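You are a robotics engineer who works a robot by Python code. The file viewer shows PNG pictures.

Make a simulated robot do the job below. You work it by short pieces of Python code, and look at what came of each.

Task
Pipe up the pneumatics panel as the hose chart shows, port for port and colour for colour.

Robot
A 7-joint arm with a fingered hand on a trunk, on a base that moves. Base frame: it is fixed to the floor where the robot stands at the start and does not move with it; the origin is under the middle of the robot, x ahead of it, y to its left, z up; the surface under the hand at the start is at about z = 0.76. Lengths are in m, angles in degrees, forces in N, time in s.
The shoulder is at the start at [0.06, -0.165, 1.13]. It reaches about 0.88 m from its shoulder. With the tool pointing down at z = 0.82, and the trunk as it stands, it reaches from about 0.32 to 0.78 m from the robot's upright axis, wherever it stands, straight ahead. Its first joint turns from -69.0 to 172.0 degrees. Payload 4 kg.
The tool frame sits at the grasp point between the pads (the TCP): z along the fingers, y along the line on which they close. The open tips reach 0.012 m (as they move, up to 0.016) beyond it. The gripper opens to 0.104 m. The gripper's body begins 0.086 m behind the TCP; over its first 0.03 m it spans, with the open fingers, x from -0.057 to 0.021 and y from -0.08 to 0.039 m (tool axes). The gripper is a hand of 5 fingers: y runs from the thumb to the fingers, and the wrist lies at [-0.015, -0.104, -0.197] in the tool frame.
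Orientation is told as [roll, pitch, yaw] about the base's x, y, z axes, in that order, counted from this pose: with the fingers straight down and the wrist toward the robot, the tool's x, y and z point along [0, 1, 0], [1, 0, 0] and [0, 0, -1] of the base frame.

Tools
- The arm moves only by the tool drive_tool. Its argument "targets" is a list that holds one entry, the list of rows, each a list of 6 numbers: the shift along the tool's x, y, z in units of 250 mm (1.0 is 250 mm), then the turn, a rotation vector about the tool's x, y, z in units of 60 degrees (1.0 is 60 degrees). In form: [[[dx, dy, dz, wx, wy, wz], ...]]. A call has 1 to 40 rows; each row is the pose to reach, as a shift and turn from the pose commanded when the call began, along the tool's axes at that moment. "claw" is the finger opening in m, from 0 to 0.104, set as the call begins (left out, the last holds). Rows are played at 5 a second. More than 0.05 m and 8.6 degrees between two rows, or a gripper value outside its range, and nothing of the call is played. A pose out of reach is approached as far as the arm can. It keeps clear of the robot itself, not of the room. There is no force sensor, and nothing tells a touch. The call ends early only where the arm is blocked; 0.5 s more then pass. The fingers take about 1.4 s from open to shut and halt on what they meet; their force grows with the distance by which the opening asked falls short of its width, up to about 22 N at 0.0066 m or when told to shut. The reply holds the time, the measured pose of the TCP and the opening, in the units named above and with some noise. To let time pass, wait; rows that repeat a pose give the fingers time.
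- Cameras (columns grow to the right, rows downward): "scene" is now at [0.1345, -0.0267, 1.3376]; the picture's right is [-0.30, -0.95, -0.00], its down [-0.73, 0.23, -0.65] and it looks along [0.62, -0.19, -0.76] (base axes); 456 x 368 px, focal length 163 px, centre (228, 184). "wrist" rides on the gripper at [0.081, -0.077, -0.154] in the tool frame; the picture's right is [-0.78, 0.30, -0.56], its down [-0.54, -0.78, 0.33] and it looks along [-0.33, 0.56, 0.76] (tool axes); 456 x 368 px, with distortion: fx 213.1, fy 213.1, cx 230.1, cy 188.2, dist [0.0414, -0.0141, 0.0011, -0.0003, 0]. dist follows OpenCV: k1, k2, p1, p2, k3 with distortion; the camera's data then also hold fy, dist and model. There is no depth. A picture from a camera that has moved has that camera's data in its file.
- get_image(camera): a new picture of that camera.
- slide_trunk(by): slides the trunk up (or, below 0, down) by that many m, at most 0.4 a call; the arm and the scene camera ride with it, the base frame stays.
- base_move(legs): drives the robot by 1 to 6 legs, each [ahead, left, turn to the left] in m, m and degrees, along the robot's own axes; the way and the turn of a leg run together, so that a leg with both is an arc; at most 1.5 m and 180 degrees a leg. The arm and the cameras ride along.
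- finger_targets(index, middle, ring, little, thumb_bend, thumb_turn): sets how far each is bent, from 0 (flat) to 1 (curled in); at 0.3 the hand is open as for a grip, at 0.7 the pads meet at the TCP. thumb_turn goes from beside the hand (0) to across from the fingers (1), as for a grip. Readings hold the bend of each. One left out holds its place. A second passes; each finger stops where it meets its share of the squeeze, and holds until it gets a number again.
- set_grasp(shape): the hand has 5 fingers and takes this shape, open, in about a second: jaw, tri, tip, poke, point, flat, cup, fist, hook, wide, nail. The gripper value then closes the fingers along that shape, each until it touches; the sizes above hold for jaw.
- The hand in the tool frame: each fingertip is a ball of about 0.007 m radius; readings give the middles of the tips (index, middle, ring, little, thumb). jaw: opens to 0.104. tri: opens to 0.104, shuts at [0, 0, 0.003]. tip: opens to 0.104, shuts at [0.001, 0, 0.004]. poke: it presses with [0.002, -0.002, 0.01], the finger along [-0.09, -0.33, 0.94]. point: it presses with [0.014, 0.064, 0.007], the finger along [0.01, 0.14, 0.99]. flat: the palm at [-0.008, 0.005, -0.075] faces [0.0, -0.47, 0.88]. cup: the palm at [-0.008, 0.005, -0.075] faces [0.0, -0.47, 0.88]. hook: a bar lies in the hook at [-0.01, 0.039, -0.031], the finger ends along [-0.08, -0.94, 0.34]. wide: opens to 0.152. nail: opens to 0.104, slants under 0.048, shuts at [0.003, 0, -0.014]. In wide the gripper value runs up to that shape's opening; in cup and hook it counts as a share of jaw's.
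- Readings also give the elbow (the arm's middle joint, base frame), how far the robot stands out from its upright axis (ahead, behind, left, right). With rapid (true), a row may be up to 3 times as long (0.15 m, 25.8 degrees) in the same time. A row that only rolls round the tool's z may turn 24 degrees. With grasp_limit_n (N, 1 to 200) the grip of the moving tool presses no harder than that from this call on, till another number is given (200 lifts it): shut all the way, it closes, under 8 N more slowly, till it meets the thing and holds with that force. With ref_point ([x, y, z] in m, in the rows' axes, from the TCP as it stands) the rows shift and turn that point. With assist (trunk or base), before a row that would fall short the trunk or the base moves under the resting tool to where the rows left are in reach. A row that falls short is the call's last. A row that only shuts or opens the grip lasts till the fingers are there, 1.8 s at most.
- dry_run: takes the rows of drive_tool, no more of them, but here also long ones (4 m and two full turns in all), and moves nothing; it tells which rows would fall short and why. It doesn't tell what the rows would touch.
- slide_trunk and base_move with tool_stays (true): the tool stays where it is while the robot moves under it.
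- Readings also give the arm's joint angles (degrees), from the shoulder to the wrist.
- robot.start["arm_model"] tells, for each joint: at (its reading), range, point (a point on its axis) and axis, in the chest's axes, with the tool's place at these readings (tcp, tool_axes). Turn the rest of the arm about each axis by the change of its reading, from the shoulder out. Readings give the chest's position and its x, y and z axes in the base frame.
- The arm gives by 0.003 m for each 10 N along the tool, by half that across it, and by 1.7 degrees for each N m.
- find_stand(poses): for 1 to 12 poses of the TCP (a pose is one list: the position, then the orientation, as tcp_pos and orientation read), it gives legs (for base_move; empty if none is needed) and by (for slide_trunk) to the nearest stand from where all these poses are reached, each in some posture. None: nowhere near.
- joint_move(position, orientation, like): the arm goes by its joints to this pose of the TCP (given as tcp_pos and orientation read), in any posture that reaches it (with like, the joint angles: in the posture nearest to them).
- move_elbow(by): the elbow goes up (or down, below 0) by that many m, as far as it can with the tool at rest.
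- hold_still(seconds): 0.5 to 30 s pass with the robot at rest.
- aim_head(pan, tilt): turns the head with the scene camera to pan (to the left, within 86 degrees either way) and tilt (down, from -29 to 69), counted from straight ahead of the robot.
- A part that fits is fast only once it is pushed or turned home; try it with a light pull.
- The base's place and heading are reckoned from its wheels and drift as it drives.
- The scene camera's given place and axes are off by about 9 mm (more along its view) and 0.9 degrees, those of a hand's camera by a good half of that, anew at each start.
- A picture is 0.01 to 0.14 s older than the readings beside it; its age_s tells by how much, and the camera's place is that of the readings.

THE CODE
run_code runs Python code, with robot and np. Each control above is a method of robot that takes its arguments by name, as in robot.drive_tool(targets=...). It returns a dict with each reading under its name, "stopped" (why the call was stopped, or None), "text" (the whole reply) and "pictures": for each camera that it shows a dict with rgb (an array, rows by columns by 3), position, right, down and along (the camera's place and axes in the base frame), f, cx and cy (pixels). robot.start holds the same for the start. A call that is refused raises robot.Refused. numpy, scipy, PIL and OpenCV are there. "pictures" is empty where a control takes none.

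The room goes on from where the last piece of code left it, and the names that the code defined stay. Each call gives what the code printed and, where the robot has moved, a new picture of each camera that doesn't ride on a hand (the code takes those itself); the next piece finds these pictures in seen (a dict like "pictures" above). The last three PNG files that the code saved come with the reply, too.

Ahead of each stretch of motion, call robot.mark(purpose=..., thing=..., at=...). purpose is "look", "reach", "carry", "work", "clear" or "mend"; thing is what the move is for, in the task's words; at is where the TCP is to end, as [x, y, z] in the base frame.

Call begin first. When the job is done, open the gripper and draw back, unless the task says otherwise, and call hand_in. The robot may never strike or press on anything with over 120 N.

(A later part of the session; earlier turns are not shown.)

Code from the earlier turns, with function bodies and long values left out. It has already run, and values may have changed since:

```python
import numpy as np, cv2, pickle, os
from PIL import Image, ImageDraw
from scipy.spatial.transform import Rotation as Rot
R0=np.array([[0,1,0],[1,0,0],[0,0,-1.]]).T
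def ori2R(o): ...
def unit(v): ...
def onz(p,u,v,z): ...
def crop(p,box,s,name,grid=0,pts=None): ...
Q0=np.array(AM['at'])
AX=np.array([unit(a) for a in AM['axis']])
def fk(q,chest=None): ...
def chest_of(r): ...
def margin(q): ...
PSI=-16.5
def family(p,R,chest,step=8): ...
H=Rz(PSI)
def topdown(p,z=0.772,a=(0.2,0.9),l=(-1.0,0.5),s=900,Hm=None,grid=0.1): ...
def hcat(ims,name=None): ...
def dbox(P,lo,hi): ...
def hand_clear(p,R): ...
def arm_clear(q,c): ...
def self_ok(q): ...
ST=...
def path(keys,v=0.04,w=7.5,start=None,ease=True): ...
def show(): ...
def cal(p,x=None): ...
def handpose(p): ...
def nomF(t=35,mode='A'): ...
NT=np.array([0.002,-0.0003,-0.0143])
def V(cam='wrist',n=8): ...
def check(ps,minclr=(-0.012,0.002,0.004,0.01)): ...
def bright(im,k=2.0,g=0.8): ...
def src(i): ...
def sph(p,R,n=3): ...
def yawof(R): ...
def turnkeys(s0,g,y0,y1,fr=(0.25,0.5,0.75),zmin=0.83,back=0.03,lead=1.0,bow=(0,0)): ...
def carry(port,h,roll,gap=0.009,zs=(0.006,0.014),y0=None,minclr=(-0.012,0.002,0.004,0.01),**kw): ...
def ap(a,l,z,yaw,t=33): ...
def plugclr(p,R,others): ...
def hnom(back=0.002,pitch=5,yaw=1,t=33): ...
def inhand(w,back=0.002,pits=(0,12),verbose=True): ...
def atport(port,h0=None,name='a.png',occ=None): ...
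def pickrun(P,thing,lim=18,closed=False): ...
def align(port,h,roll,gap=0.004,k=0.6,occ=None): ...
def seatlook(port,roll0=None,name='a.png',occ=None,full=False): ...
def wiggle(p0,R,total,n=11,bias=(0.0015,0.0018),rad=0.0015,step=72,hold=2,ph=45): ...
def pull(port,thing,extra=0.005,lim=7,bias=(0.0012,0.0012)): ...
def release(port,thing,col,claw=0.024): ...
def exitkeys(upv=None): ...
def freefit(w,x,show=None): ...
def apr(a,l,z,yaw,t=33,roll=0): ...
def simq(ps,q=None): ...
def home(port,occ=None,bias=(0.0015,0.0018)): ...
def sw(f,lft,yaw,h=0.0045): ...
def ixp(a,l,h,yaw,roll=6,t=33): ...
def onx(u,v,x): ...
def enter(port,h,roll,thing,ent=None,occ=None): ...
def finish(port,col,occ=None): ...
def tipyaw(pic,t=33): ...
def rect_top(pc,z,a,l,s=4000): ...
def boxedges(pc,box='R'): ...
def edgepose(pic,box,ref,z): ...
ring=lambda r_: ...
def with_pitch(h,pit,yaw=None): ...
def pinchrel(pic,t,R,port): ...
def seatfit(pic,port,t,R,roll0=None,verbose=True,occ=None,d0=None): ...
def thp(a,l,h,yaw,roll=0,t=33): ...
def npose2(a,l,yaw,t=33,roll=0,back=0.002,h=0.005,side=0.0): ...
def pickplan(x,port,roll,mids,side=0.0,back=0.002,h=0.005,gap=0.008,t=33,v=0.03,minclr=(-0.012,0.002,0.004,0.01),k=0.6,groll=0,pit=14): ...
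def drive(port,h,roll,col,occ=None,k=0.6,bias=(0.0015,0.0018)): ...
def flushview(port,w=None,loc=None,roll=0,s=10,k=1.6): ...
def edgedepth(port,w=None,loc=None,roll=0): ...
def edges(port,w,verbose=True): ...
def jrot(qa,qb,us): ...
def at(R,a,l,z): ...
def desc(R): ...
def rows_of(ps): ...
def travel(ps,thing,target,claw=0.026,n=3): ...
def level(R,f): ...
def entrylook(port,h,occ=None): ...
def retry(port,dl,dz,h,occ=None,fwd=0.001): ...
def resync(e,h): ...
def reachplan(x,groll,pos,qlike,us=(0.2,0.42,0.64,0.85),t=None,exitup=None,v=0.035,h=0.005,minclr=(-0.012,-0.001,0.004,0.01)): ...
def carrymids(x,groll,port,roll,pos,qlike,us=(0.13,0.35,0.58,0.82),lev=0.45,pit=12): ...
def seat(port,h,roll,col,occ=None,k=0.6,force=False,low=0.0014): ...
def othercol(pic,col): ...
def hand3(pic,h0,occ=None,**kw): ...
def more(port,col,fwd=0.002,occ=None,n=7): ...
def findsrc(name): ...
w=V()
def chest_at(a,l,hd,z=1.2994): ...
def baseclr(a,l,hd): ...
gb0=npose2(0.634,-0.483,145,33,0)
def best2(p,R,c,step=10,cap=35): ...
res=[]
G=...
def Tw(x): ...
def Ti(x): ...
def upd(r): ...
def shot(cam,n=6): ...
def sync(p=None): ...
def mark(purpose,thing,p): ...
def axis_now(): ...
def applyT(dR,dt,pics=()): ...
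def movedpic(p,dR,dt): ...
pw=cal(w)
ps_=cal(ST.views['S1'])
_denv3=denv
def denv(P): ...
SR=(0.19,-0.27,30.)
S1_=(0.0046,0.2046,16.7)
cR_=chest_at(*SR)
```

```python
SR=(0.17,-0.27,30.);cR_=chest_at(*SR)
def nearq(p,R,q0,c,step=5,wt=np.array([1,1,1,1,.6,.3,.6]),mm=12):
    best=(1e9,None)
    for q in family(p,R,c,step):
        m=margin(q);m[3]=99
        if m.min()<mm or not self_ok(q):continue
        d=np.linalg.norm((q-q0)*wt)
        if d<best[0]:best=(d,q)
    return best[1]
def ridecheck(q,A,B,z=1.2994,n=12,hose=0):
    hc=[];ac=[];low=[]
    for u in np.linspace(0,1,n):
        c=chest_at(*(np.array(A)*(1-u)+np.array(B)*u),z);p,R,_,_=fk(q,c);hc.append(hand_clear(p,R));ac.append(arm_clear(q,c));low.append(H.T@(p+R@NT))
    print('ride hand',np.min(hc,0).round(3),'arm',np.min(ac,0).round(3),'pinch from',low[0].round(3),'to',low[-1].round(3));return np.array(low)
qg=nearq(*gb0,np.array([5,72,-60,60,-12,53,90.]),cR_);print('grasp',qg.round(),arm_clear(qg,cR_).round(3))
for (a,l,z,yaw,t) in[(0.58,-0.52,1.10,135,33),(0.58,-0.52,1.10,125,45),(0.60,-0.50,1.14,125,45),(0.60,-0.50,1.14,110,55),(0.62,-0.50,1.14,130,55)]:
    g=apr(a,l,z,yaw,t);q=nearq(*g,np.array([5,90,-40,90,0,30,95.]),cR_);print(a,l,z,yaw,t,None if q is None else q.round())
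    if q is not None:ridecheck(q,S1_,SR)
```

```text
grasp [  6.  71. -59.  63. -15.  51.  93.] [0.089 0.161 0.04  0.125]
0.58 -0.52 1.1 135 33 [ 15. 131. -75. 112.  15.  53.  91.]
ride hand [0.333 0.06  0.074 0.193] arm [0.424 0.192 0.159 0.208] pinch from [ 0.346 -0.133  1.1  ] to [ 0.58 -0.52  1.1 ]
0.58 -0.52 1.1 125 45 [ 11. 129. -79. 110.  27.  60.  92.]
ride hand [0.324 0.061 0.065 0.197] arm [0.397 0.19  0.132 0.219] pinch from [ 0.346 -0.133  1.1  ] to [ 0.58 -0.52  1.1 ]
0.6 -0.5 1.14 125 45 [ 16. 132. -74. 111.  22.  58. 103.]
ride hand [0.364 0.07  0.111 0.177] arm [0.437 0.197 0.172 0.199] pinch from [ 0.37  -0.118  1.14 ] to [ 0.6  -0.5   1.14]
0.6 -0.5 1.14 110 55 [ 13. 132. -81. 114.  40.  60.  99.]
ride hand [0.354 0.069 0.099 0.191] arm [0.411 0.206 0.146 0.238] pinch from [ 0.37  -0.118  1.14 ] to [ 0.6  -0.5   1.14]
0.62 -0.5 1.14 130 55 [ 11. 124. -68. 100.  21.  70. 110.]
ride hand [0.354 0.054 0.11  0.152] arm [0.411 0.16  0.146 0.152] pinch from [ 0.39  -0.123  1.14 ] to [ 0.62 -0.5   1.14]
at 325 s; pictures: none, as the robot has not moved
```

```python
def pinch(p,R):return H.T@(p+R@NT)
def descc(R):
    F=H.T@R@nomF(33);return np.round([np.degrees(np.arctan2(F[1,0],F[0,0])),np.degrees(np.arcsin(F[2,0])),np.degrees(np.arcsin(F[2,1]))])
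for q in([15,105,-45,100,0,35,95],[25,95,-40,95,0,35,95],[25,100,-50,90,0,40,95],[30,90,-45,85,0,45,95],[20,100,-50,80,0,45,95]):
    q=np.array(q,float);p,R,pts,_=fk(q,cR_);print(q,pinch(p,R).round(3),descc(R),'elbow',(H.T@pts[3]).round(2),'wrist',(H.T@pts[5]).round(2));ridecheck(q,S1_,SR)
```

```text
[ 15. 105. -45. 100.   0.  35.  95.] [ 0.755 -0.398  1.087] [140. -17. -21.] elbow [ 0.47 -0.68  1.37] wrist [ 0.72 -0.56  1.21]
ride hand [ 0.313 -0.025  0.149  0.03 ] arm [0.392 0.058 0.147 0.073] pinch from [ 0.545 -0.054  1.087] to [ 0.755 -0.398  1.087]
[ 25.  95. -40.  95.   0.  35.  95.] [ 0.81  -0.346  1.163] [135. -15. -38.] elbow [ 0.48 -0.68  1.32] wrist [ 0.76 -0.54  1.24]
ride hand [ 0.378  0.03   0.193 -0.016] arm [0.416 0.069 0.19  0.036] pinch from [ 0.61  -0.017  1.163] to [ 0.81  -0.346  1.163]
[ 25. 100. -50.  90.   0.  40.  95.] [ 0.804 -0.423  1.107] [134. -16. -27.] elbow [ 0.47 -0.69  1.34] wrist [ 0.75 -0.6   1.21]
ride hand [ 0.329 -0.019  0.149 -0.012] arm [0.394 0.059 0.147 0.044] pinch from [ 0.586 -0.09   1.107] to [ 0.804 -0.423  1.107]
[ 30.  90. -45.  85.   0.  45.  95.] [ 0.828 -0.368  1.148] [136. -11. -40.] elbow [ 0.49 -0.68  1.29] wrist [ 0.78 -0.56  1.21]
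ride hand [ 0.361  0.014  0.169 -0.036] arm [0.39  0.043 0.167 0.01 ] pinch from [ 0.622 -0.042  1.148] to [ 0.828 -0.368  1.148]
[ 20. 100. -50.  80.   0.  45.  95.] [ 0.821 -0.492  1.081] [131. -18. -22.] elbow [ 0.47 -0.68  1.34] wrist [ 0.76 -0.65  1.2 ]
ride hand [ 0.306 -0.019  0.126 -0.028] arm [0.382 0.067 0.124 0.034] pinch from [ 0.587 -0.161  1.081] to [ 0.821 -0.492  1.081]
at 325 s; pictures: none, as the robot has not moved
```

```python
from scipy.optimize import minimize
def rideclr(q,A,B,n=7,z=1.2994):
    o=[]
    for u in np.linspace(0,1,n):
        c=chest_at(*(np.array(A)*(1-u)+np.array(B)*u),z);p,R,_,_=fk(q,c);o.append(np.r_[hand_clear(p,R)[1:],arm_clear(q,c)[1:]])
    return np.array(o).ravel()
qn=ST.q.copy()
def cost(q):
    wt=np.array([1,1,1,1,.6,.4,.6]);P=pinch(*fk(q,cR_)[:2])
    return (np.linalg.norm((q-qn)*wt)+1.3*np.linalg.norm((q-qg)*wt)+300*np.linalg.norm(P[:2]-[0.62,-0.5]))/100
s_=minimize(cost,[15,125,-70,112,15,45,91.],method='SLSQP',constraints=[dict(type='ineq',fun=lambda q:(rideclr(q,S1_,SR)-0.058)*10),dict(type='ineq',fun=lambda q:(pinch(*fk(q,cR_)[:2])[2]-1.09)*10),dict(type='ineq',fun=lambda q:q[5]-25)],options=dict(maxiter=80,eps=0.3))
qr=s_.x;print(qr.round());p,R,pts,_=fk(qr,cR_);print(pinch(p,R).round(3),descc(R),'elbow',(H.T@pts[3]).round(2),'wrist',(H.T@pts[5]).round(2));ridecheck(qr,S1_,SR)
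for u in np.linspace(0,1,9):
    q=qn+(qr-qn)*u;p,R,pts,_=fk(q,ST.ch);print(round(u,2),pinch(p,R).round(3),descc(R),hand_clear(p,R).round(3),arm_clear(q,ST.ch).round(3))
```

```text
[  1. 103. -47.  80.  18. 111. 111.]
[ 0.62  -0.5    1.189] [178.  39. -27.] elbow [ 0.49 -0.67  1.36] wrist [ 0.74 -0.67  1.16]
ride hand [0.343 0.057 0.08  0.06 ] arm [0.341 0.056 0.077 0.058] pinch from [ 0.389 -0.123  1.189] to [ 0.62  -0.5    1.189]
0.0 [ 0.633 -0.303  1.052] [1. 0. 8.] [0.282 0.002 0.103 0.212] [0.318 0.123 0.154 0.271]
0.12 [ 0.698 -0.268  1.089] [19. 12. -2.] [ 0.313 -0.02   0.167  0.138] [0.343 0.106 0.158 0.259]
0.25 [ 0.734 -0.212  1.118] [ 40.  20. -12.] [ 0.339 -0.009  0.167  0.094] [0.369 0.093 0.159 0.253]
0.38 [ 0.736 -0.148  1.135] [ 63.  23. -21.] [0.354 0.006 0.157 0.086] [0.356 0.084 0.155 0.252]
0.5 [ 0.703 -0.092  1.139] [ 85.  23. -27.] [0.346 0.01  0.141 0.112] [0.344 0.082 0.139 0.257]
0.62 [ 0.641 -0.057  1.138] [107.  23. -29.] [0.337 0.014 0.121 0.163] [0.335 0.089 0.119 0.267]
0.75 [ 0.561 -0.05   1.139] [127.  25. -29.] [0.333 0.051 0.1   0.221] [0.33  0.095 0.097 0.282]
0.88 [ 0.473 -0.074  1.154] [146.  31. -28.] [0.334 0.107 0.083 0.292] [0.332 0.112 0.08  0.302]
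1.0 [ 0.389 -0.123  1.189] [164.  39. -27.] [0.343 0.141 0.08  0.328] [0.341 0.139 0.077 0.327]
at 325 s; pictures: none, as the robot has not moved
```

```python
g=apr(0.585,-0.515,1.10,130,30,-12);qr=nearq(*g,np.array([10,110,-50,100,5,35,95.]),cR_);print(qr.round());ridecheck(qr,S1_,SR)
pr,Rr,_,_=fk(qr,ST.ch);print(pinch(pr,Rr).round(3))
us=(0.15,0.38,0.6,0.82);Rs=jrot(ST.q,qr,us);print([descc(R) for R in Rs])
pos=[(0.585,-0.27,1.115),(0.53,-0.2,1.13),(0.47,-0.15,1.125),(0.40,-0.125,1.11)]
ks=exitkeys()+[at(R,*p) for R,p in zip(Rs,pos)]+[(pr,Rr)]
ps=path(ks[:1],v=0.007,ease=False);ps+=path(ks[1:],v=0.035,w=8,ease=2,start=ps[-1]);check(ps,(-0.012,-0.001,0.004,0.01))
Q,mg,dq=simq(ps);print(Q[::2].round(),mg,dq)
print(robot.dry_run(targets=[rows_of(ps)])['text'])
```

```text
[ 18. 132. -83. 116.  31.  53.  72.]
ride hand [0.331 0.062 0.066 0.197] arm [0.405 0.204 0.14  0.244] pinch from [ 0.352 -0.129  1.1  ] to [ 0.585 -0.515  1.1  ]
[ 0.352 -0.129  1.1  ]
[array([28.,  3., -8.]), array([ 64.,  -7., -22.]), array([ 93., -16., -18.]), array([112., -12., -11.])]
rows 23 hand [0.286 0.007 0.098 0.217] [0 0 2 0] arm [0.319 0.129 0.158 0.276] [0 0 0 0] margin 6.0 q [-60.  39.  72. 115. 120. -75. -28.] elbow [-0.03 -0.22  1.17]
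[[ -5.  60.  24.  90.  26. -80. 105.]
 [ -9.  60.  29.  94.  27. -82. 104.]
 [-18.  57.  40. 103.  27. -79.  96.]
 [-24.  54.  46. 108.  29. -68.  83.]
 [-32.  51.  52. 112.  36. -58.  68.]
 [-40.  49.  58. 116.  47. -50.  51.]
 [-49.  48.  63. 118.  64. -44.  31.]
 [-56.  49.  68. 119.  83. -45.   9.]
 [-58.  48.  71. 119.  99. -54. -10.]
 [-60.  45.  73. 119. 111. -67. -22.]
 [-60.  40.  73. 116. 119. -74. -28.]
 [-60.  39.  72. 115. 120. -75. -28.]] 6.061599519476744 11.318518367864058
every row is in reach
fingertips at the last pose, as now bent (base frame): [[0.312, -0.221, 1.103], [0.298, -0.256, 1.132], [0.299, -0.275, 1.129], [0.301, -0.287, 1.127], [0.288, -0.228, 1.099]]
at 325 s; pictures: scene
```

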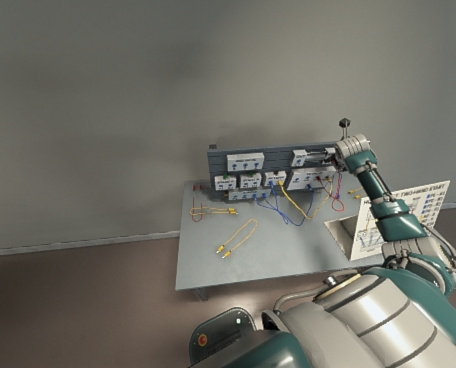

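```python
def R2ori(R):return Rot.from_matrix(ST.TR.T@R@R0.T).as_euler('xyz',degrees=True)
def jcheck(qa,qb,c=None,n=15,verbose=False):
    c=c or ST.ch;hc=[];ac=[];P=[]
    for u in np.linspace(0,1,n):
        q=qa+(qb-qa)*u;p,R,pts,_=fk(q,c);hc.append(hand_clear(p,R));ac.append(arm_clear(q,c));P.append(pinch(p,R))
        if verbose and int(round(u*(n-1)))%2==0:print('  ',round(u,2),P[-1].round(3),descc(R),hc[-1].round(3),self_ok(q))
    print('joint path hand',np.min(hc,0).round(3),'arm',np.min(ac,0).round(3));return np.array(P)
def jmove(p,R,like):
    r=robot.joint_move(position=[float(x) for x in Ti(p)],orientation=[float(x) for x in R2ori(R)],like=[float(x) for x in like])
    upd(r);ST.cp,ST.cR=p.copy(),R.copy();show();return r
g=apr(0.585,-0.515,1.12,125,30,-15)
for q in family(*g,cR_,10):
    if q[5]>0 and abs(q[4])<90 and self_ok(q):print(q.round(),round(margin(q).min()))
qr=nearq(*g,np.array([10,110,-50,100,5,35,95.]),cR_);print(qr.round());ridecheck(qr,S1_,SR)
pr,Rr,_,_=fk(qr,ST.ch)
R1=jrot(ST.q,qr,[0.12])[0]
ks=exitkeys()+[at(R1,0.52,-0.26,1.15)]
ps=path(ks[:1],v=0.007,ease=False);ps+=path(ks[1:],v=0.035,w=8,ease=1,start=ps[-1]);check(ps,(-0.012,-0.001,0.004,0.01))
jcheck(ST.qend,qr,verbose=True);
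```

```text
[-18.  27.  78. 119. -81. 109. 168.] 4
[119.  32. 104. 119.  83. 112.  37.] 3
[-52. 146. -76. 119.  79. 104.  38.] 1
[128.  34. 104. 119.  79. 104.  38.] 11
[-42. 144. -76. 119.  74.  95.  40.] 3
[138.  36. 104. 119.  74.  95.  40.] 20
[-32. 142. -76. 119.  70.  87.  43.] 5
[148.  38. 104. 119.  70.  87.  43.] 22
[-21. 140. -78. 119.  65.  79.  46.] 7
[159.  40. 102. 119.  65.  79.  46.] 11
[-11. 138. -79. 119.  59.  71.  51.] 9
[169.  42. 101. 119.  59.  71.  51.] 1
[  1. 137. -81. 119.  52.  64.  56.] 10
[ 12. 136. -83. 119.  44.  57.  63.] 11
[ 24. 135. -86. 119.  34.  51.  71.] 12
[ 36. 135. -89. 119.  23.  47.  82.] 12
[ 47. 135. -92. 119.  10.  45.  94.] 12
[ 59. 135. -95. 119.  -4.  44. 106.] 12
[ 71. 136. -97. 119. -17.  46. 118.] 11
[  82.  137. -100.  119.  -29.   49.  129.] 10
[  93.  139. -102.  119.  -40.   54.  138.] 8
[ 104.  141. -103.  119.  -49.   61.  146.] 6
[ 114.  143. -104.  119.  -56.   68.  152.] 4
[-66.  37.  76. 119. -56.  68. 152.] 0
[ 124.  145. -104.  119.  -62.   75.  157.] 2
[-56.  35.  76. 119. -62.  75. 157.] 10
[ 134.  147. -104.  119.  -68.   83.  161.] 0
[-46.  33.  76. 119. -68.  83. 161.] 11
[-36.  31.  76. 119. -72.  91. 164.] 8
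[-27.  29.  77. 119. -77. 100. 166.] 6
[ 30. 135. -88. 119.  29.  49.  76.]
ride hand [0.349 0.08  0.084 0.203] arm [0.418 0.224 0.153 0.263] pinch from [ 0.352 -0.129  1.12 ] to [ 0.585 -0.515  1.12 ]
rows 9 hand [0.286 0.007 0.098 0.217] [0 0 3 0] arm [0.318 0.129 0.158 0.276] [6 0 0 0] margin 22.0 q [-29.  47.  59. 122.  31. -79.  81.] elbow [ 0.09 -0.22  1.1 ]
   0.0 [ 0.52 -0.26  1.15] [22.  4. -6.] [0.383 0.132 0.124 0.314] True
   0.14 [ 0.613 -0.122  1.182] [ 49.   6. -19.] [0.408 0.093 0.246 0.21 ] True
   0.29 [0.636 0.002 1.184] [ 73.   2. -28.] [0.404 0.086 0.296 0.179] True
   0.43 [0.613 0.071 1.154] [ 93.  -6. -30.] [0.373 0.067 0.299 0.197] True
   0.57 [0.569 0.071 1.113] [107. -11. -26.] [0.335 0.054 0.267 0.234] True
   0.71 [0.512 0.017 1.087] [115. -12. -20.] [0.313 0.085 0.216 0.282] True
   0.86 [ 0.441 -0.061  1.09 ] [116.  -9. -15.] [0.319 0.154 0.187 0.35 ] True
   1.0 [ 0.352 -0.129  1.12 ] [111.  -3. -15.] [0.349 0.249 0.185 0.443] True
joint path hand [0.312 0.054 0.124 0.179] arm [0.32  0.181 0.186 0.33 ]
at 325 s; pictures: scene
```

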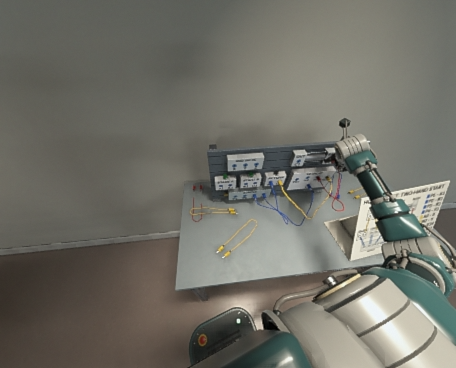

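```python
R1=jrot(ST.q,np.array([20,90,-50,80,0,45,95.]),[0.12])[0]
ks=exitkeys()+[at(R1,0.545,-0.31,1.15)]
ps=path(ks[:1],v=0.007,ease=False);ps+=path(ks[1:],v=0.035,w=8,ease=1,start=ps[-1]);q1=simq(ps)[0][-1];print(q1.round())
def jstats(qa,qb,c,n=9):
    P=[];cl=[]
    for u in np.linspace(0,1,n):
        q=qa+(qb-qa)*u;p,R,_,_=fk(q,c);P.append(p);cl.append(min(hand_clear(p,R)[1:].min(),arm_clear(q,c)[1:].min()))
    P=np.array(P);d=unit(P[-1]-P[0]);s=np.clip((P-P[0])@d,0,np.linalg.norm(P[-1]-P[0]));dev=np.linalg.norm(P-P[0]-s[:,None]*d,axis=1).max()
    return dev,min(cl),np.linalg.norm(np.diff(P,axis=0),axis=1).sum(),min(P[0,2],P[-1,2])-P[:,2].min()
out=[]
for SRx in[(0.14,-0.28,16.7),(0.17,-0.28,16.7),(0.12,-0.33,16.7),(0.12,-0.33,25),(0.10,-0.38,25)]:
    c=chest_at(*SRx);vb,sb,qb=best2(*gb0,c)
    for a in(0.58,0.64,0.70):
      for l in(-0.52,-0.6,-0.68):
        for yaw in(70,100,130):
          for t,ro in((33,-15),(50,-15),(33,-35)):
            g=apr(a,l,1.11,yaw,t,ro);q=nearq(*g,(q1+qb)/2,c,step=15)
            if q is None or q[5]<15:continue
            if rideclr(q,S1_,SRx,5).min()<0.05:continue
            dev,cl,ln,sink=jstats(q1,q,ST.ch)
            wt=np.array([1,1,1,1,.6,.4,.6])
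            out.append((round(np.linalg.norm((q-q1)*wt)+np.linalg.norm((q-qb)*wt)),SRx,round(sb),(a,l,yaw,t,ro),q.round(),round(dev,2),round(cl,3),round(ln,2),round(sink,2)))
out.sort(key=lambda r:r[0])
for r in out[:14]:print(*r)
print();
for r in [r for r in out if r[5]<0.17 and r[6]>0.04][:10]:print(*r)
```

```text
[-24.  51.  57. 111.  30. -79.  85.]
227 (0.12, -0.33, 25) 37 (0.64, -0.68, 130, 50, -15) [ 14. 101. -60.  63.  13.  88. 107.] 0.27 -0.004 0.61 0.02
227 (0.12, -0.33, 25) 37 (0.7, -0.68, 130, 33, -35) [  5. 100. -53.  62.  29.  81.  83.] 0.21 -0.019 0.5 0.02
232 (0.14, -0.28, 16.7) 29 (0.64, -0.6, 130, 33, -35) [ 20. 104. -61.  85.  22.  68.  81.] 0.22 0.026 0.59 0.0
235 (0.14, -0.28, 16.7) 29 (0.58, -0.68, 130, 50, -15) [ 10. 103. -57.  68.  10.  90. 104.] 0.28 0.002 0.64 0.02
235 (0.17, -0.28, 16.7) 36 (0.64, -0.68, 130, 33, -15) [ 17. 108. -59.  76.   7.  74.  98.] 0.28 0.021 0.63 0.01
235 (0.12, -0.33, 25) 37 (0.64, -0.6, 130, 33, -15) [ 16. 115. -61.  93.  16.  57.  96.] 0.25 0.03 0.63 0.0
235 (0.12, -0.33, 25) 37 (0.64, -0.68, 130, 33, -15) [  9. 113. -63.  78.  21.  71.  91.] 0.27 -0.001 0.62 0.03
236 (0.14, -0.28, 16.7) 29 (0.64, -0.68, 130, 33, -15) [  1. 107. -45.  70.  10.  76.  98.] 0.24 0.009 0.56 0.01
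236 (0.14, -0.28, 16.7) 29 (0.64, -0.68, 130, 33, -35) [  1. 102. -51.  66.  26.  84.  81.] 0.23 -0.011 0.53 0.02
237 (0.12, -0.33, 16.7) 30 (0.64, -0.68, 130, 33, -35) [ 15. 100. -54.  75.  19.  74.  85.] 0.21 0.013 0.55 0.0
238 (0.12, -0.33, 25) 37 (0.64, -0.6, 130, 33, -35) [ 17. 111. -69.  91.  36.  67.  70.] 0.24 0.011 0.62 0.02
238 (0.12, -0.33, 25) 37 (0.64, -0.68, 130, 33, -35) [ 11. 108. -71.  75.  37.  82.  72.] 0.27 -0.017 0.61 0.04
240 (0.12, -0.33, 16.7) 30 (0.58, -0.68, 130, 50, -15) [ 23. 101. -60.  76.   3.  81. 111.] 0.28 0.026 0.66 0.0
240 (0.1, -0.38, 25) 36 (0.64, -0.68, 130, 33, -15) [ 15. 111. -59.  84.  13.  62.  99.] 0.25 0.021 0.61 0.01

307 (0.12, -0.33, 16.7) 30 (0.58, -0.52, 100, 33, -35) [  2. 119. -58. 132.  94.  49.  17.] 0.15 0.062 0.67 0.01
313 (0.1, -0.38, 25) 36 (0.58, -0.52, 100, 33, -35) [  1. 121. -61. 136. 103.  55.  11.] 0.16 0.066 0.71 0.01
at 325 s; pictures: none, as the robot has not moved
```

```python
gy=npose2(0.622,-0.592,108,33,0);gya=npose2(0.660,-0.580,108,30,12,h=0.0035);gy10=npose2(0.622,-0.592,108,30,10,h=0.0035)
print(hand_clear(*gy).round(3))
qw=np.array([15,40,-10,70,15,-45,75.]);out=[]
for hd in(55,65,75,90):
  for a in(0.16,0.22,0.28,0.34,0.42):
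    for l in(-1.08,-1.12,-1.16):
      bc=baseclr(a,l,hd)
      if bc<0.025:continue
      for z in(1.2,1.30):
        c=chest_at(a,l,hd,z);r_=[best2(*g,c) for g in(gb0,gya,gy10)]
        if r_[0][1]>15:out.append((hd,a,l,z,float(round(bc,2)),[round(x[1]) for x in r_],[None if x[2] is None else x[2].round().astype(int).tolist() for x in r_[:2]]))
for r in out:print(*r)
```

```text
[-0.001  0.167  0.027  0.174]
55 0.22 -1.08 1.2 0.04 [24, 35, 32] [[45, 1, -19, 39, 42, -40, 8], [30, 12, -29, 74, 12, -61, 76]]
55 0.28 -1.12 1.2 0.03 [17, 34, 32] [[49, -4, -33, 32, 43, -33, 19], [37, 11, -45, 71, 12, -61, 91]]
65 0.16 -1.08 1.2 0.08 [23, 42, 32] [[44, 11, -5, 38, 46, -44, -1], [26, 19, -10, 73, 15, -60, 65]]
65 0.22 -1.08 1.2 0.05 [38, 37, 32] [[38, 15, -22, 53, 45, -41, 19], [21, 14, -11, 82, 8, -65, 70]]
65 0.22 -1.12 1.2 0.09 [21, 38, 32] [[46, 6, -11, 36, 41, -40, 7], [29, 15, -19, 73, 10, -61, 75]]
65 0.28 -1.12 1.2 0.06 [34, 39, 32] [[44, 13, -38, 49, 43, -35, 34], [27, 16, -28, 79, 7, -65, 86]]
65 0.34 -1.12 1.2 0.04 [35, 38, 32] [[42, 12, -46, 57, 33, -36, 51], [27, 15, -37, 84, 4, -69, 96]]
65 0.34 -1.16 1.2 0.07 [24, 37, 32] [[46, 1, -32, 40, 33, -34, 35], [36, 14, -44, 74, 8, -65, 100]]
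65 0.42 -1.16 1.2 0.05 [29, 37, 32] [[53, 6, -70, 47, 32, -30, 75], [42, 14, -63, 76, 10, -70, 118]]
75 0.16 -1.08 1.2 0.07 [35, 53, 32] [[34, 23, -5, 50, 50, -45, 7], [17, 30, -5, 80, 20, -60, 72]]
75 0.16 -1.12 1.2 0.11 [19, 50, 32] [[45, 20, -6, 34, 52, -41, -1], [24, 27, -8, 72, 18, -59, 71]]
75 0.22 -1.08 1.2 0.05 [46, 48, 32] [[29, 23, -12, 63, 44, -44, 22], [13, 25, -6, 88, 13, -65, 77]]
75 0.22 -1.08 1.3 0.05 [21, 44, 32] [[34, 17, -10, 36, 59, -30, -4], [13, 21, -8, 71, 9, -48, 76]]
75 0.22 -1.12 1.2 0.09 [35, 45, 32] [[37, 19, -13, 50, 45, -41, 17], [20, 22, -8, 80, 11, -63, 76]]
75 0.22 -1.16 1.2 0.13 [16, 41, 32] [[48, 15, -12, 31, 47, -36, 8], [27, 18, -9, 71, 9, -61, 74]]
75 0.28 -1.08 1.2 0.04 [41, 43, 32] [[24, 18, -11, 71, 33, -46, 31], [11, 20, -9, 95, 5, -69, 81]]
75 0.28 -1.08 1.3 0.04 [34, 39, 32] [[27, 13, -9, 49, 42, -31, 12], [10, 16, -10, 78, 1, -52, 82]]
75 0.28 -1.12 1.2 0.08 [37, 39, 32] [[32, 14, -11, 60, 33, -44, 27], [17, 16, -9, 87, 4, -67, 79]]
75 0.28 -1.12 1.3 0.08 [16, 35, 32] [[37, 9, -6, 31, 46, -27, 1], [17, 12, -9, 69, 0, -50, 80]]
75 0.28 -1.16 1.2 0.12 [31, 35, 32] [[40, 10, -10, 46, 33, -40, 21], [24, 12, -9, 77, 1, -65, 78]]
75 0.34 -1.12 1.2 0.06 [37, 39, 32] [[29, 14, -19, 67, 26, -44, 40], [17, 16, -19, 91, 0, -71, 90]]
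75 0.34 -1.12 1.3 0.06 [27, 35, 32] [[32, 7, -15, 42, 33, -27, 23], [15, 12, -19, 74, -5, -54, 91]]
75 0.34 -1.16 1.2 0.1 [36, 35, 32] [[38, 13, -26, 54, 30, -38, 42], [23, 12, -18, 82, -2, -68, 87]]
75 0.42 -1.12 1.2 0.04 [35, 38, 32] [[29, 12, -30, 72, 16, -45, 58], [19, 15, -32, 93, -4, -76, 103]]
75 0.42 -1.12 1.3 0.04 [34, 39, 32] [[34, 12, -45, 49, 17, -25, 67], [19, 16, -40, 76, -6, -60, 112]]
75 0.42 -1.16 1.2 0.08 [37, 39, 32] [[41, 14, -46, 60, 22, -38, 67], [27, 16, -38, 84, 0, -74, 106]]
75 0.42 -1.16 1.3 0.08 [15, 37, 32] [[38, -4, -10, 30, 18, -22, 29], [28, 14, -45, 67, -3, -57, 115]]
90 0.16 -1.08 1.2 0.05 [47, 56, 32] [[16, 45, -8, 62, 67, -36, 19], [-3, 38, 14, 87, 25, -59, 75]]
90 0.16 -1.08 1.3 0.05 [19, 55, 32] [[47, 48, -96, 34, 22, 15, 119], [1, 35, 6, 70, 23, -42, 75]]
90 0.16 -1.12 1.2 0.09 [35, 57, 32] [[27, 39, -4, 50, 62, -39, 11], [6, 37, 9, 80, 23, -58, 74]]
90 0.16 -1.16 1.2 0.12 [19, 57, 32] [[39, 36, -9, 34, 66, -37, 2], [15, 42, -3, 72, 26, -55, 80]]
90 0.22 -1.08 1.2 0.05 [58, 48, 32] [[14, 47, -15, 73, 54, -33, 40], [-2, 27, 16, 96, 15, -65, 75]]
90 0.22 -1.08 1.3 0.05 [36, 48, 32] [[18, 35, -11, 51, 67, -25, 11], [-1, 25, 11, 79, 12, -48, 76]]
90 0.22 -1.12 1.2 0.09 [48, 52, 32] [[21, 39, -10, 63, 53, -37, 30], [4, 32, 7, 89, 16, -63, 81]]
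90 0.22 -1.12 1.3 0.09 [21, 56, 32] [[28, 28, -4, 36, 66, -28, -3], [6, 35, -7, 71, 15, -45, 90]]
90 0.22 -1.16 1.2 0.12 [36, 53, 32] [[31, 36, -14, 51, 55, -36, 24], [12, 31, 4, 81, 15, -62, 79]]
90 0.28 -1.08 1.2 0.05 [63, 42, 32] [[15, 49, -26, 81, 39, -32, 63], [-3, 23, 11, 102, 8, -69, 81]]
90 0.28 -1.08 1.3 0.05 [46, 57, 32] [[22, 44, -42, 61, 41, -15, 64], [-3, 34, -9, 86, 7, -50, 101]]
90 0.28 -1.12 1.2 0.09 [57, 49, 32] [[18, 34, -9, 72, 39, -40, 41], [5, 42, -11, 95, 16, -64, 102]]
90 0.28 -1.12 1.3 0.09 [34, 54, 32] [[22, 28, -12, 49, 50, -26, 22], [5, 31, -9, 78, 7, -50, 97]]
90 0.28 -1.16 1.2 0.12 [46, 50, 32] [[27, 31, -11, 61, 41, -39, 36], [11, 32, -5, 87, 11, -65, 91]]
90 0.28 -1.16 1.3 0.12 [18, 50, 32] [[34, 24, -11, 33, 59, -24, 8], [12, 27, -9, 70, 7, -49, 93]]
90 0.34 -1.08 1.2 0.05 [50, 37, 32] [[15, 45, -28, 87, 27, -37, 74], [-3, 34, -8, 107, 6, -71, 103]]
90 0.34 -1.08 1.3 0.05 [53, 46, 32] [[16, 37, -31, 68, 25, -23, 69], [-4, 23, -5, 90, -2, -55, 98]]
90 0.34 -1.12 1.2 0.09 [52, 44, 32] [[17, 29, -10, 78, 28, -44, 50], [4, 30, -8, 100, 6, -71, 99]]
90 0.34 -1.12 1.3 0.09 [43, 42, 32] [[19, 23, -11, 58, 33, -28, 38], [3, 19, -4, 83, -3, -55, 94]]
90 0.34 -1.16 1.2 0.12 [48, 45, 32] [[25, 25, -10, 68, 29, -42, 45], [11, 26, -8, 92, 4, -70, 95]]
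90 0.34 -1.16 1.3 0.12 [29, 45, 32] [[28, 19, -10, 44, 37, -25, 28], [11, 22, -10, 75, -1, -54, 98]]
90 0.42 -1.08 1.2 0.05 [50, 34, 32] [[10, 27, -16, 92, 15, -48, 66], [-1, 21, -11, 110, -6, -78, 102]]
90 0.42 -1.08 1.3 0.05 [49, 41, 32] [[13, 26, -26, 73, 10, -31, 74], [-3, 18, -13, 93, -11, -61, 106]]
90 0.42 -1.12 1.2 0.09 [46, 38, 32] [[17, 23, -14, 83, 16, -47, 60], [5, 17, -9, 103, -7, -77, 97]]
90 0.42 -1.12 1.3 0.09 [40, 36, 32] [[18, 17, -14, 64, 15, -30, 54], [3, 13, -10, 86, -12, -60, 101]]
90 0.42 -1.16 1.2 0.12 [42, 35, 32] [[23, 19, -13, 73, 16, -46, 55], [11, 12, -7, 95, -9, -75, 93]]
90 0.42 -1.16 1.3 0.12 [36, 38, 32] [[25, 13, -11, 51, 17, -28, 46], [11, 15, -15, 78, -10, -59, 104]]
at 325 s; pictures: none, as the robot has not moved
```

```python
def arc(A,leg,u=1.):
    a,l,h=A;x,y,t=np.array(leg)*u;t_=np.radians(t)
    if abs(t_)<1e-6:dx,dy=x,y
    else:dx=(np.sin(t_)*x-(1-np.cos(t_))*y)/t_;dy=((1-np.cos(t_))*x+np.sin(t_)*y)/t_
    c,s=np.cos(np.radians(h)),np.sin(np.radians(h));return (a+c*dx-s*dy,l+s*dx+c*dy,h+t)
def legto(A,B):
    c,s=np.cos(np.radians(A[2])),np.sin(np.radians(A[2]));d=np.array([c*(B[0]-A[0])+s*(B[1]-A[1]),-s*(B[0]-A[0])+c*(B[1]-A[1])]);t=np.radians(B[2]-A[2])
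    if abs(t)>1e-6:d=np.linalg.solve(np.array([[np.sin(t),-(1-np.cos(t))],[1-np.cos(t),np.sin(t)]])/t,d)
    return [float(round(d[0],4)),float(round(d[1],4)),float(round(B[2]-A[2],2))]
def route(pts,q=None,z=1.2994,n=10,verbose=True):
    legs=[legto(a,b) for a,b in zip(pts[:-1],pts[1:])];X=[arc(a,lg,u) for a,lg in zip(pts[:-1],legs) for u in np.linspace(0,1,n)]
    print('legs',legs,'base clr',np.round([baseclr(*x) for x in X],2),'min a',round(min(x[0] for x in X),2))
    if q is not None:
        hc=[];ac=[];P=[]
        for x in X:
            c=chest_at(*x,z);p,R,_,_=fk(q,c);hc.append(hand_clear(p,R));ac.append(arm_clear(q,c));P.append(pinch(p,R))
        print('hand',np.min(hc,0).round(3),'arm',np.min(ac,0).round(3))
        if verbose:print(np.round(P,2)[::2,:2].tolist(),'z',round(P[0][2],3))
    return legs,X
SE=(0.36,-1.14,88.);MID=(-0.04,-0.62,22.)
legs,X=route([S1_,MID,SE])
ims=[]
for p in(cal(ST.views['S2']),cal(w)):
    im=topdown(p,0.0,(-0.9,0.95),(-2.1,0.3),260,grid=0.3);d=ImageDraw.Draw(im)
    for a,l,h in X[::3]+[X[-1]]:
        c,s=np.cos(np.radians(h)),np.sin(np.radians(h));pp=[((0.3-(l+s*x+c*y))*260,(0.95-(a+c*x-s*y))*260) for x,y in((.24,.24),(.24,-.24),(-.24,-.24),(-.24,.24),(.24,.24))];d.line(pp,fill=(0,255,0))
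    ims.append(bright(im,1.3))
hcat(ims,'a.png')
```

```text
legs [[-0.3154, -0.7635, 5.3], [-0.2078, -0.6619, 66.0]] base clr [ 0.07  0.11  0.15  0.19  0.25  0.33  0.26  0.18  0.09  0.02  0.02  0.   -0.01 -0.01 -0.01  0.01  0.02  0.04  0.07  0.1 ] min a -0.04
at 325 s; pictures: a.png
```

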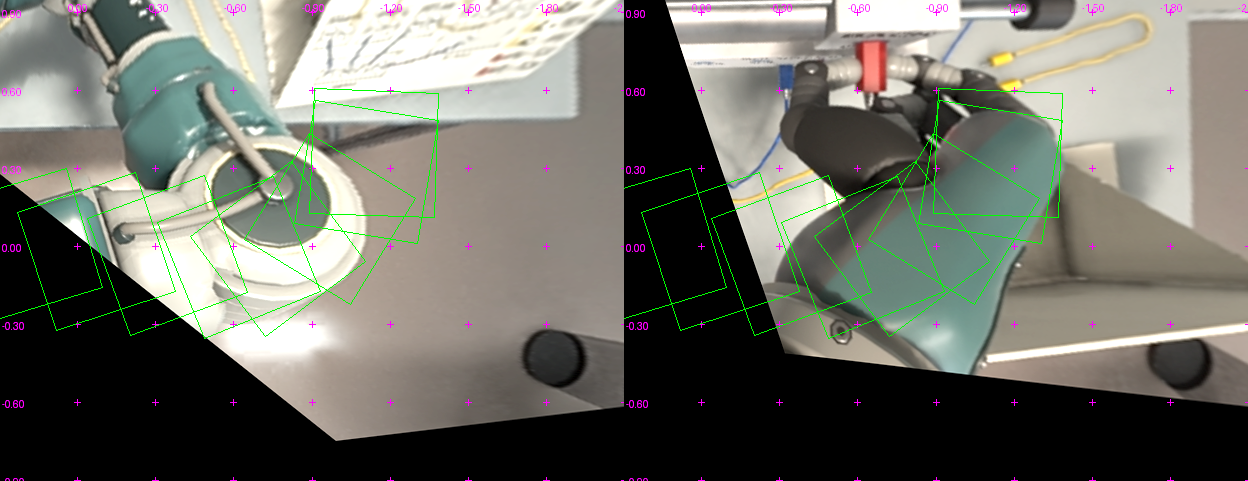

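```python
best=[]
for a in(-0.12,-0.09,-0.06):
  for l in(-0.7,-0.8,-0.9,-1.0):
    for h in(10,16.7,25,35):
        pts=[S1_,(a,l,h),SE];lg=[legto(p,q) for p,q in zip(pts[:-1],pts[1:])];X=[arc(p,g,u) for p,g in zip(pts[:-1],lg) for u in np.linspace(0,1,12)]
        best.append((round(min(baseclr(*x) for x in X[4:]),3),a,l,h,round(min(x[0] for x in X),2),round(min(x[1] for x in X),2)))
best.sort(key=lambda r:-r[0]);print(best[:12])
cE=chest_at(*SE)
for g in(gb0,gya,gy10):
    v,s_,q=best2(*g,cE);print(round(s_),q.round(),arm_clear(q,cE).round(3),(H.T@fk(q,cE)[2][3]).round(2))
qg=best2(*gb0,cE)[2]
for (a,l,z,yaw,t,ro) in[(0.62,-0.62,1.12,110,33,0),(0.62,-0.62,1.12,95,40,0),(0.64,-0.64,1.10,100,40,-5)]:
    g=apr(a,l,z,yaw,t,ro);q=nearq(*g,np.array([-10,40,10,110,15,-70,90.]),cE);print(q.round(),pinch(*fk(q,ST.ch)[:2]).round(3))
```

```text
[(np.float64(0.095), -0.12, -0.8, 10, np.float64(-0.12), np.float64(-1.14)), (np.float64(0.093), -0.12, -0.8, 16.7, np.float64(-0.12), np.float64(-1.14)), (np.float64(0.092), -0.12, -1.0, 35, np.float64(-0.13), np.float64(-1.15)), (np.float64(0.091), -0.12, -0.9, 35, np.float64(-0.12), np.float64(-1.14)), (np.float64(0.088), -0.12, -0.9, 25, np.float64(-0.12), np.float64(-1.14)), (np.float64(0.085), -0.12, -0.9, 10, np.float64(-0.12), np.float64(-1.15)), (np.float64(0.084), -0.12, -1.0, 25, np.float64(-0.12), np.float64(-1.16)), (np.float64(0.083), -0.12, -0.8, 25, np.float64(-0.12), np.float64(-1.14)), (np.float64(0.082), -0.12, -0.9, 16.7, np.float64(-0.12), np.float64(-1.15)), (np.float64(0.08), -0.12, -0.7, 10, np.float64(-0.12), np.float64(-1.14)), (np.float64(0.078), -0.12, -1.0, 16.7, np.float64(-0.12), np.float64(-1.16)), (np.float64(0.076), -0.09, -0.8, 10, np.float64(-0.09), np.float64(-1.14))]
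37 [ 25.  19. -15.  52.  30. -26.  40.] [0.089 0.161 0.079 0.125] [ 0.65 -0.94  1.01]
40 [  8.  17.  -8.  79.  -5. -56.  95.] [0.115 0.223 0.065 0.164] [ 0.63 -1.02  0.98]
32 [  6.  12.  -8.  83. -13. -57.  97.] [0.112 0.242 0.032 0.194] [ 0.6  -1.04  0.97]
[  57.   59.  -59.  128.   29. -101.  132.] [0.581 0.125 1.12 ]
[  95.   56. -106.  127. -142.  101.  -12.] [0.581 0.125 1.12 ]
[  14.   15.   -8.  131.  -24. -102.   86.] [0.568 0.1   1.1  ]
at 325 s; pictures: none, as the robot has not moved
```

```python
MID=(-0.12,-0.82,20.)
for q in([15,35,0,115,15,-65,90],[10,35,0,120,10,-70,85],[5,30,5,120,10,-65,80],[5,30,0,120,15,-60,70]):
    q=np.array(q,float);p,R,pts,_=fk(q,ST.ch);print(q,pinch(p,R).round(3),descc(R),self_ok(q),'at E',pinch(*fk(q,cE)[:2]).round(3));route([S1_,MID,SE],q,verbose=False)
```

```text
[ 15.  35.   0. 115.  15. -65.  90.] [0.675 0.087 1.12 ] [51. 23. -3.] True at E [ 0.686 -0.543  1.12 ]
legs [[-0.4409, -0.9334, 3.3], [0.0247, -0.6117, 68.0]] base clr [0.07 0.12 0.17 0.24 0.34 0.25 0.15 0.09 0.11 0.16 0.16 0.14 0.13 0.11 0.1  0.1  0.09 0.09 0.1  0.1 ] min a -0.12
hand [ 0.335 -0.007  0.087  0.094] arm [0.212 0.134 0.109 0.065]
[ 10.  35.   0. 120.  10. -70.  85.] [0.643 0.079 1.093] [52. 13. -7.] True at E [ 0.684 -0.576  1.093]
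legs [[-0.4409, -0.9334, 3.3], [0.0247, -0.6117, 68.0]] base clr [0.07 0.12 0.17 0.24 0.34 0.25 0.15 0.09 0.11 0.16 0.16 0.14 0.13 0.11 0.1  0.1  0.09 0.09 0.1  0.1 ] min a -0.12
hand [ 0.318 -0.003  0.058  0.098] arm [0.207 0.15  0.112 0.066]
[  5.  30.   5. 120.  10. -65.  80.] [0.635 0.072 1.072] [53. 15. -7.] True at E [ 0.688 -0.585  1.072]
legs [[-0.4409, -0.9334, 3.3], [0.0247, -0.6117, 68.0]] base clr [0.07 0.12 0.17 0.24 0.34 0.25 0.15 0.09 0.11 0.16 0.16 0.14 0.13 0.11 0.1  0.1  0.09 0.09 0.1  0.1 ] min a -0.12
hand [ 0.296 -0.013  0.034  0.093] arm [0.193 0.147 0.092 0.091]
[  5.  30.   0. 120.  15. -60.  70.] [0.619 0.128 1.058] [ 67.  12. -11.] True at E [ 0.63  -0.582  1.058]
legs [[-0.4409, -0.9334, 3.3], [0.0247, -0.6117, 68.0]] base clr [0.07 0.12 0.17 0.24 0.34 0.25 0.15 0.09 0.11 0.16 0.16 0.14 0.13 0.11 0.1  0.1  0.09 0.09 0.1  0.1 ] min a -0.12
hand [ 0.286 -0.012  0.023  0.142] arm [0.192 0.145 0.087 0.092]
at 325 s; pictures: none, as the robot has not moved
```

```python
gr=apr(0.585,0.07,1.165,52,42,-5);q=nearq(*gr,np.array([0,35,15,125,15,-75,85.]),ST.ch);print(q.round())
Rs=jrot(ST.q,q,[0.3,0.65])
ks=exitkeys()+[at(Rs[0],0.575,-0.22,1.135),at(Rs[1],0.575,-0.08,1.16),gr]
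ps=path(ks[:1],v=0.007,ease=False);ps+=path(ks[1:],v=0.04,w=8,ease=1,start=ps[-1]);check(ps,(-0.012,-0.001,0.004,0.01))
route([S1_,MID,SE],ST.qend);
```

```text
[ 16.  34.   8. 133.  18. -93.  78.]
rows 15 hand [0.286 0.007 0.098 0.217] [0 0 2 0] arm [0.319 0.129 0.158 0.276] [0 0 0 0] margin 11.0 q [ 17.  66. -10. 133.  29. -80. 109.] elbow [ 0.26 -0.22  1.17]
legs [[-0.4409, -0.9334, 3.3], [0.0247, -0.6117, 68.0]] base clr [0.07 0.12 0.17 0.24 0.34 0.25 0.15 0.09 0.11 0.16 0.16 0.14 0.13 0.11 0.1  0.1  0.09 0.09 0.1  0.1 ] min a -0.12
hand [0.394 0.086 0.129 0.108] arm [ 0.346  0.241  0.189 -0.048]
[[0.59, 0.07], [0.55, -0.15], [0.53, -0.37], [0.5, -0.59], [0.48, -0.81], [0.47, -0.92], [0.54, -0.88], [0.6, -0.83], [0.65, -0.75], [0.67, -0.67]] z 1.165
at 325 s; pictures: scene
```

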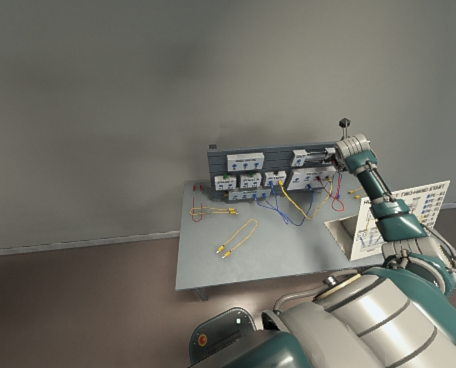

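```python
SE=(0.255,-1.115,88.);cE=chest_at(*SE);MID=(-0.12,-0.80,20.)
gr=apr(0.615,0.0,1.175,48,38,-3);q=nearq(*gr,np.array([10,55,0,125,25,-75,100.]),ST.ch);print(q.round())
Rs=jrot(ST.q,q,[0.35,0.7])
ks=exitkeys()+[at(Rs[0],0.585,-0.22,1.14),at(Rs[1],0.595,-0.11,1.168),gr]
ps=path(ks[:1],v=0.007,ease=False);ps+=path(ks[1:],v=0.04,w=8,ease=1,start=ps[-1]);check(ps,(-0.012,-0.001,0.004,0.01))
route([S1_,MID,SE],ST.qend)
# descent at the far stand, simulated
ch0=ST.ch;ST.ch=cE;st=fk(ST.qend,cE)[:2]
hv=(gb0[0]+[0,0,0.024],gb0[1]);pp=path([apr(0.64,-0.54,0.95,142,35),hv],v=0.04,start=st);Q,mg,dq=simq(pp,ST.qend.copy());print(Q[::2].round(),mg,dq,np.min([arm_clear(q,cE) for q in Q],0).round(3));ST.ch=ch0
```

```text
[ 13.  60.   6. 124.  34. -85.  92.]
rows 13 hand [0.286 0.007 0.097 0.2  ] [ 0  0  2 12] arm [0.319 0.129 0.158 0.276] [0 0 0 0] margin 20.0 q [ 12.  74.  -2. 124.  39. -75. 105.] elbow [ 0.24 -0.25  1.21]
legs [[-0.4346, -0.9144, 3.3], [-0.0365, -0.5184, 68.0]] base clr [0.07 0.12 0.17 0.24 0.33 0.26 0.16 0.09 0.1  0.15 0.15 0.14 0.13 0.11 0.1  0.1  0.09 0.08 0.08 0.08] min a -0.12
hand [0.407 0.077 0.143 0.141] arm [0.388 0.232 0.222 0.04 ]
[[0.62, -0.0], [0.58, -0.21], [0.56, -0.43], [0.53, -0.65], [0.51, -0.86], [0.5, -0.97], [0.57, -0.91], [0.62, -0.83], [0.65, -0.74], [0.65, -0.65]] z 1.175
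[[  9.  74.  -1. 123.  39. -71. 102.]
 [  5.  70.  -6. 114.  40. -56.  91.]
 [  9.  64. -15. 103.  42. -46.  79.]
 [ 14.  57. -23.  91.  44. -38.  67.]
 [ 20.  49. -29.  75.  47. -30.  56.]
 [ 27.  41. -36.  57.  56. -22.  43.]] 44.15174118508939 9.361863291420363 [0.113 0.159 0.085 0.041]
at 325 s; pictures: scene
```

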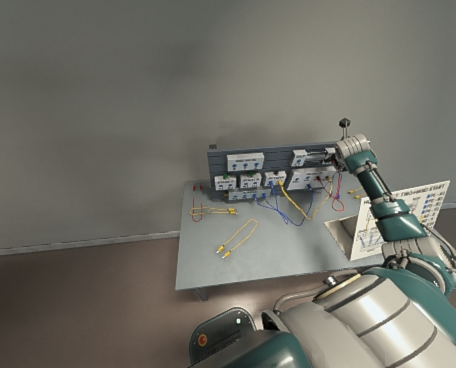

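```python
release('C2','red plug in C2','r')
ks=exitkeys()+[at(Rs[0],0.585,-0.22,1.14),at(Rs[1],0.595,-0.11,1.168),gr]
ps=path(ks[:1],v=0.007,ease=False);ps+=path(ks[1:],v=0.04,w=8,ease=1,start=ps[-1]);check(ps,(-0.012,-0.001,0.004,0.01))
if ST.ok:
    travel(ps,'blue hose at the right end of the bench',gb0[0])
    legs,X=route([S1_,MID,SE],ST.q)
    s=V('scene');crop(s,(180,100,400,260),5,'a.png')
```

```text
rows 13 hand [0.286 0.002 0.098 0.2  ] [ 0  0  2 12] arm [0.32  0.128 0.158 0.274] [0 0 0 0] margin 20.0 q [ 13.  73.  -2. 124.  39. -76. 104.] elbow [ 0.24 -0.24  1.21]
t 330.0 tcpH [0.6201 0.0032 1.1638] err mm [-0.4 -1.6  1.3] deg [ 0.07  0.07 -0.1 ] open 0.0264 q [ 11.  72.   0. 124.  39. -76. 102.] elbowH [ 0.238 -0.24   1.204] chest [0.0623, 0.187, 1.2995] stopped None
   tips [0.0016, 0.0193, -0.0144] [0.0015, -0.0213, -0.0141] arm clr [0.38  0.236 0.226 0.34 ]
legs [[-0.4346, -0.9144, 3.3], [-0.0365, -0.5184, 68.0]] base clr [0.07 0.12 0.17 0.24 0.33 0.26 0.16 0.09 0.1  0.15 0.15 0.14 0.13 0.11 0.1  0.1  0.09 0.08 0.08 0.08] min a -0.12
hand [0.409 0.078 0.145 0.138] arm [0.379 0.234 0.219 0.042]
[[0.62, -0.0], [0.59, -0.22], [0.56, -0.43], [0.53, -0.65], [0.51, -0.86], [0.5, -0.97], [0.57, -0.91], [0.62, -0.83], [0.65, -0.74], [0.65, -0.65]] z 1.177
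at 330 s; pictures: scene, a.png
```

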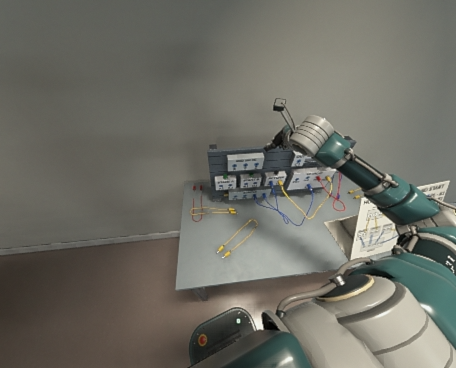

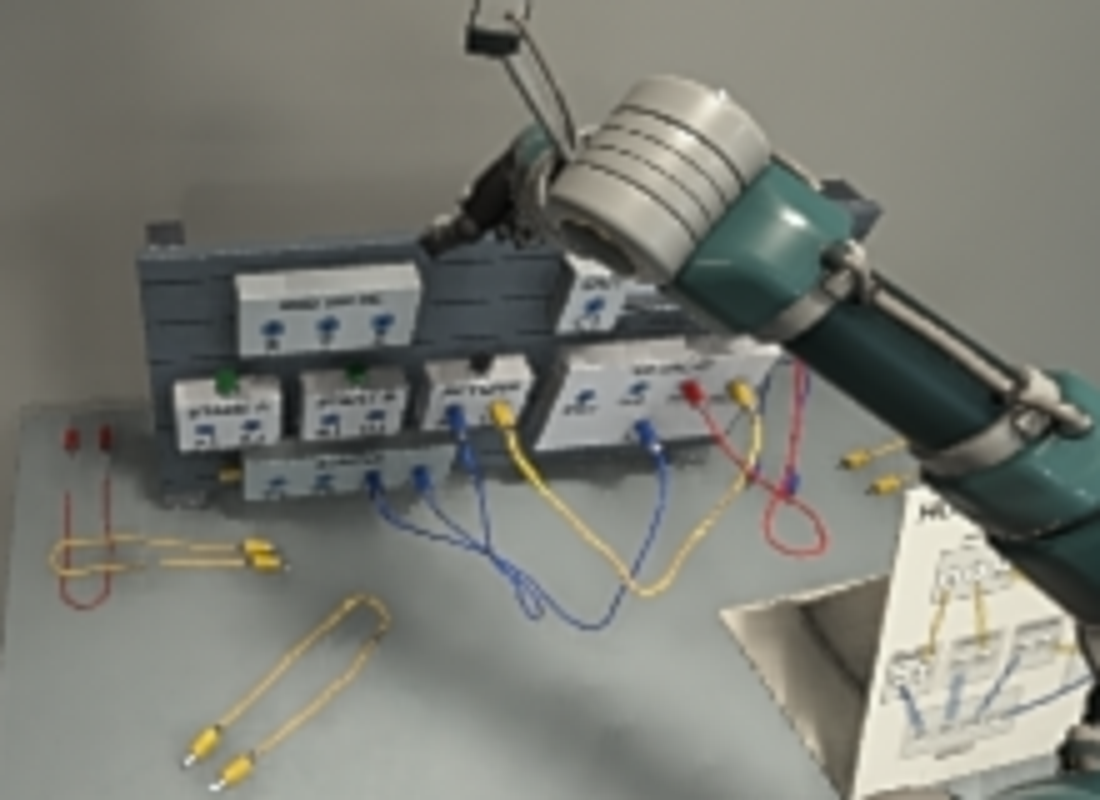

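```python
def bmove(legs,**kw):
    r=robot.base_move(legs=legs,**kw);c0=ST.ch;upd(r)
    dR=ST.ch[1]@c0[1].T;ST.cp,ST.cR=ST.ch[0]+dR@(ST.cp-c0[0]),dR@ST.cR
    print('axis',np.round(axis_now(),3),'stopped',r['stopped']);show();return r
r=bmove([legs[0]]);print(r['text'])
s=V('scene');crop(s,(0,0,456,368),2.5,'a.png')
```

```text
axis [-0.14  -0.808 20.3  ] stopped None
t 336.6 tcpH [ 0.4902 -0.9651  1.1642] err mm [-0.7 -0.4  2.1] deg [0.32 0.25 0.02] open 0.0264 q [ 12.  72.   0. 124.  39. -76. 102.] elbowH [ 0.126 -1.233  1.202] chest [-0.3593, -0.7408, 1.2992] stopped None
   tips [0.0016, 0.0193, -0.0144] [0.0015, -0.0213, -0.0141] arm clr [0.512 0.631 0.366 0.481]
time: 336.6
tcp_pos: [0.1959, -1.0646, 1.1642]
orientation: [38.1, -2.6, -54.8]
opening: 0.0264
shape: nail
bend: [0.71, 0.93, 0.95, 0.96, 0.5, 1.0]
fingertips: [[0.0016, 0.0193, -0.0144], [-0.0089, -0.004, -0.0472], [-0.0251, -0.0069, -0.0544], [-0.0362, -0.0082, -0.0623], [0.0015, -0.0213, -0.0141]]
joint angles: [11.7, 72.2, 0.1, 123.9, 39.3, -76.4, 102.5]
elbow: [-0.2289, -1.218, 1.2022]
trunk travel left (down, up): [-0.794, 0.116]
robot x, y, heading: [-0.3633, -0.735, 3.8]
stands out: [0.558, 0.24, 0.24, 0.571]
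chest position: [-0.3593, -0.7408, 1.2992]
chest axes: [[0.998, 0.064, -0.0015], [-0.0639, 0.9979, 0.004], [0.0018, -0.0039, 1.0]]
head pan, tilt: [-22.0, 48.9]
at 337 s; pictures: scene, a.png
```

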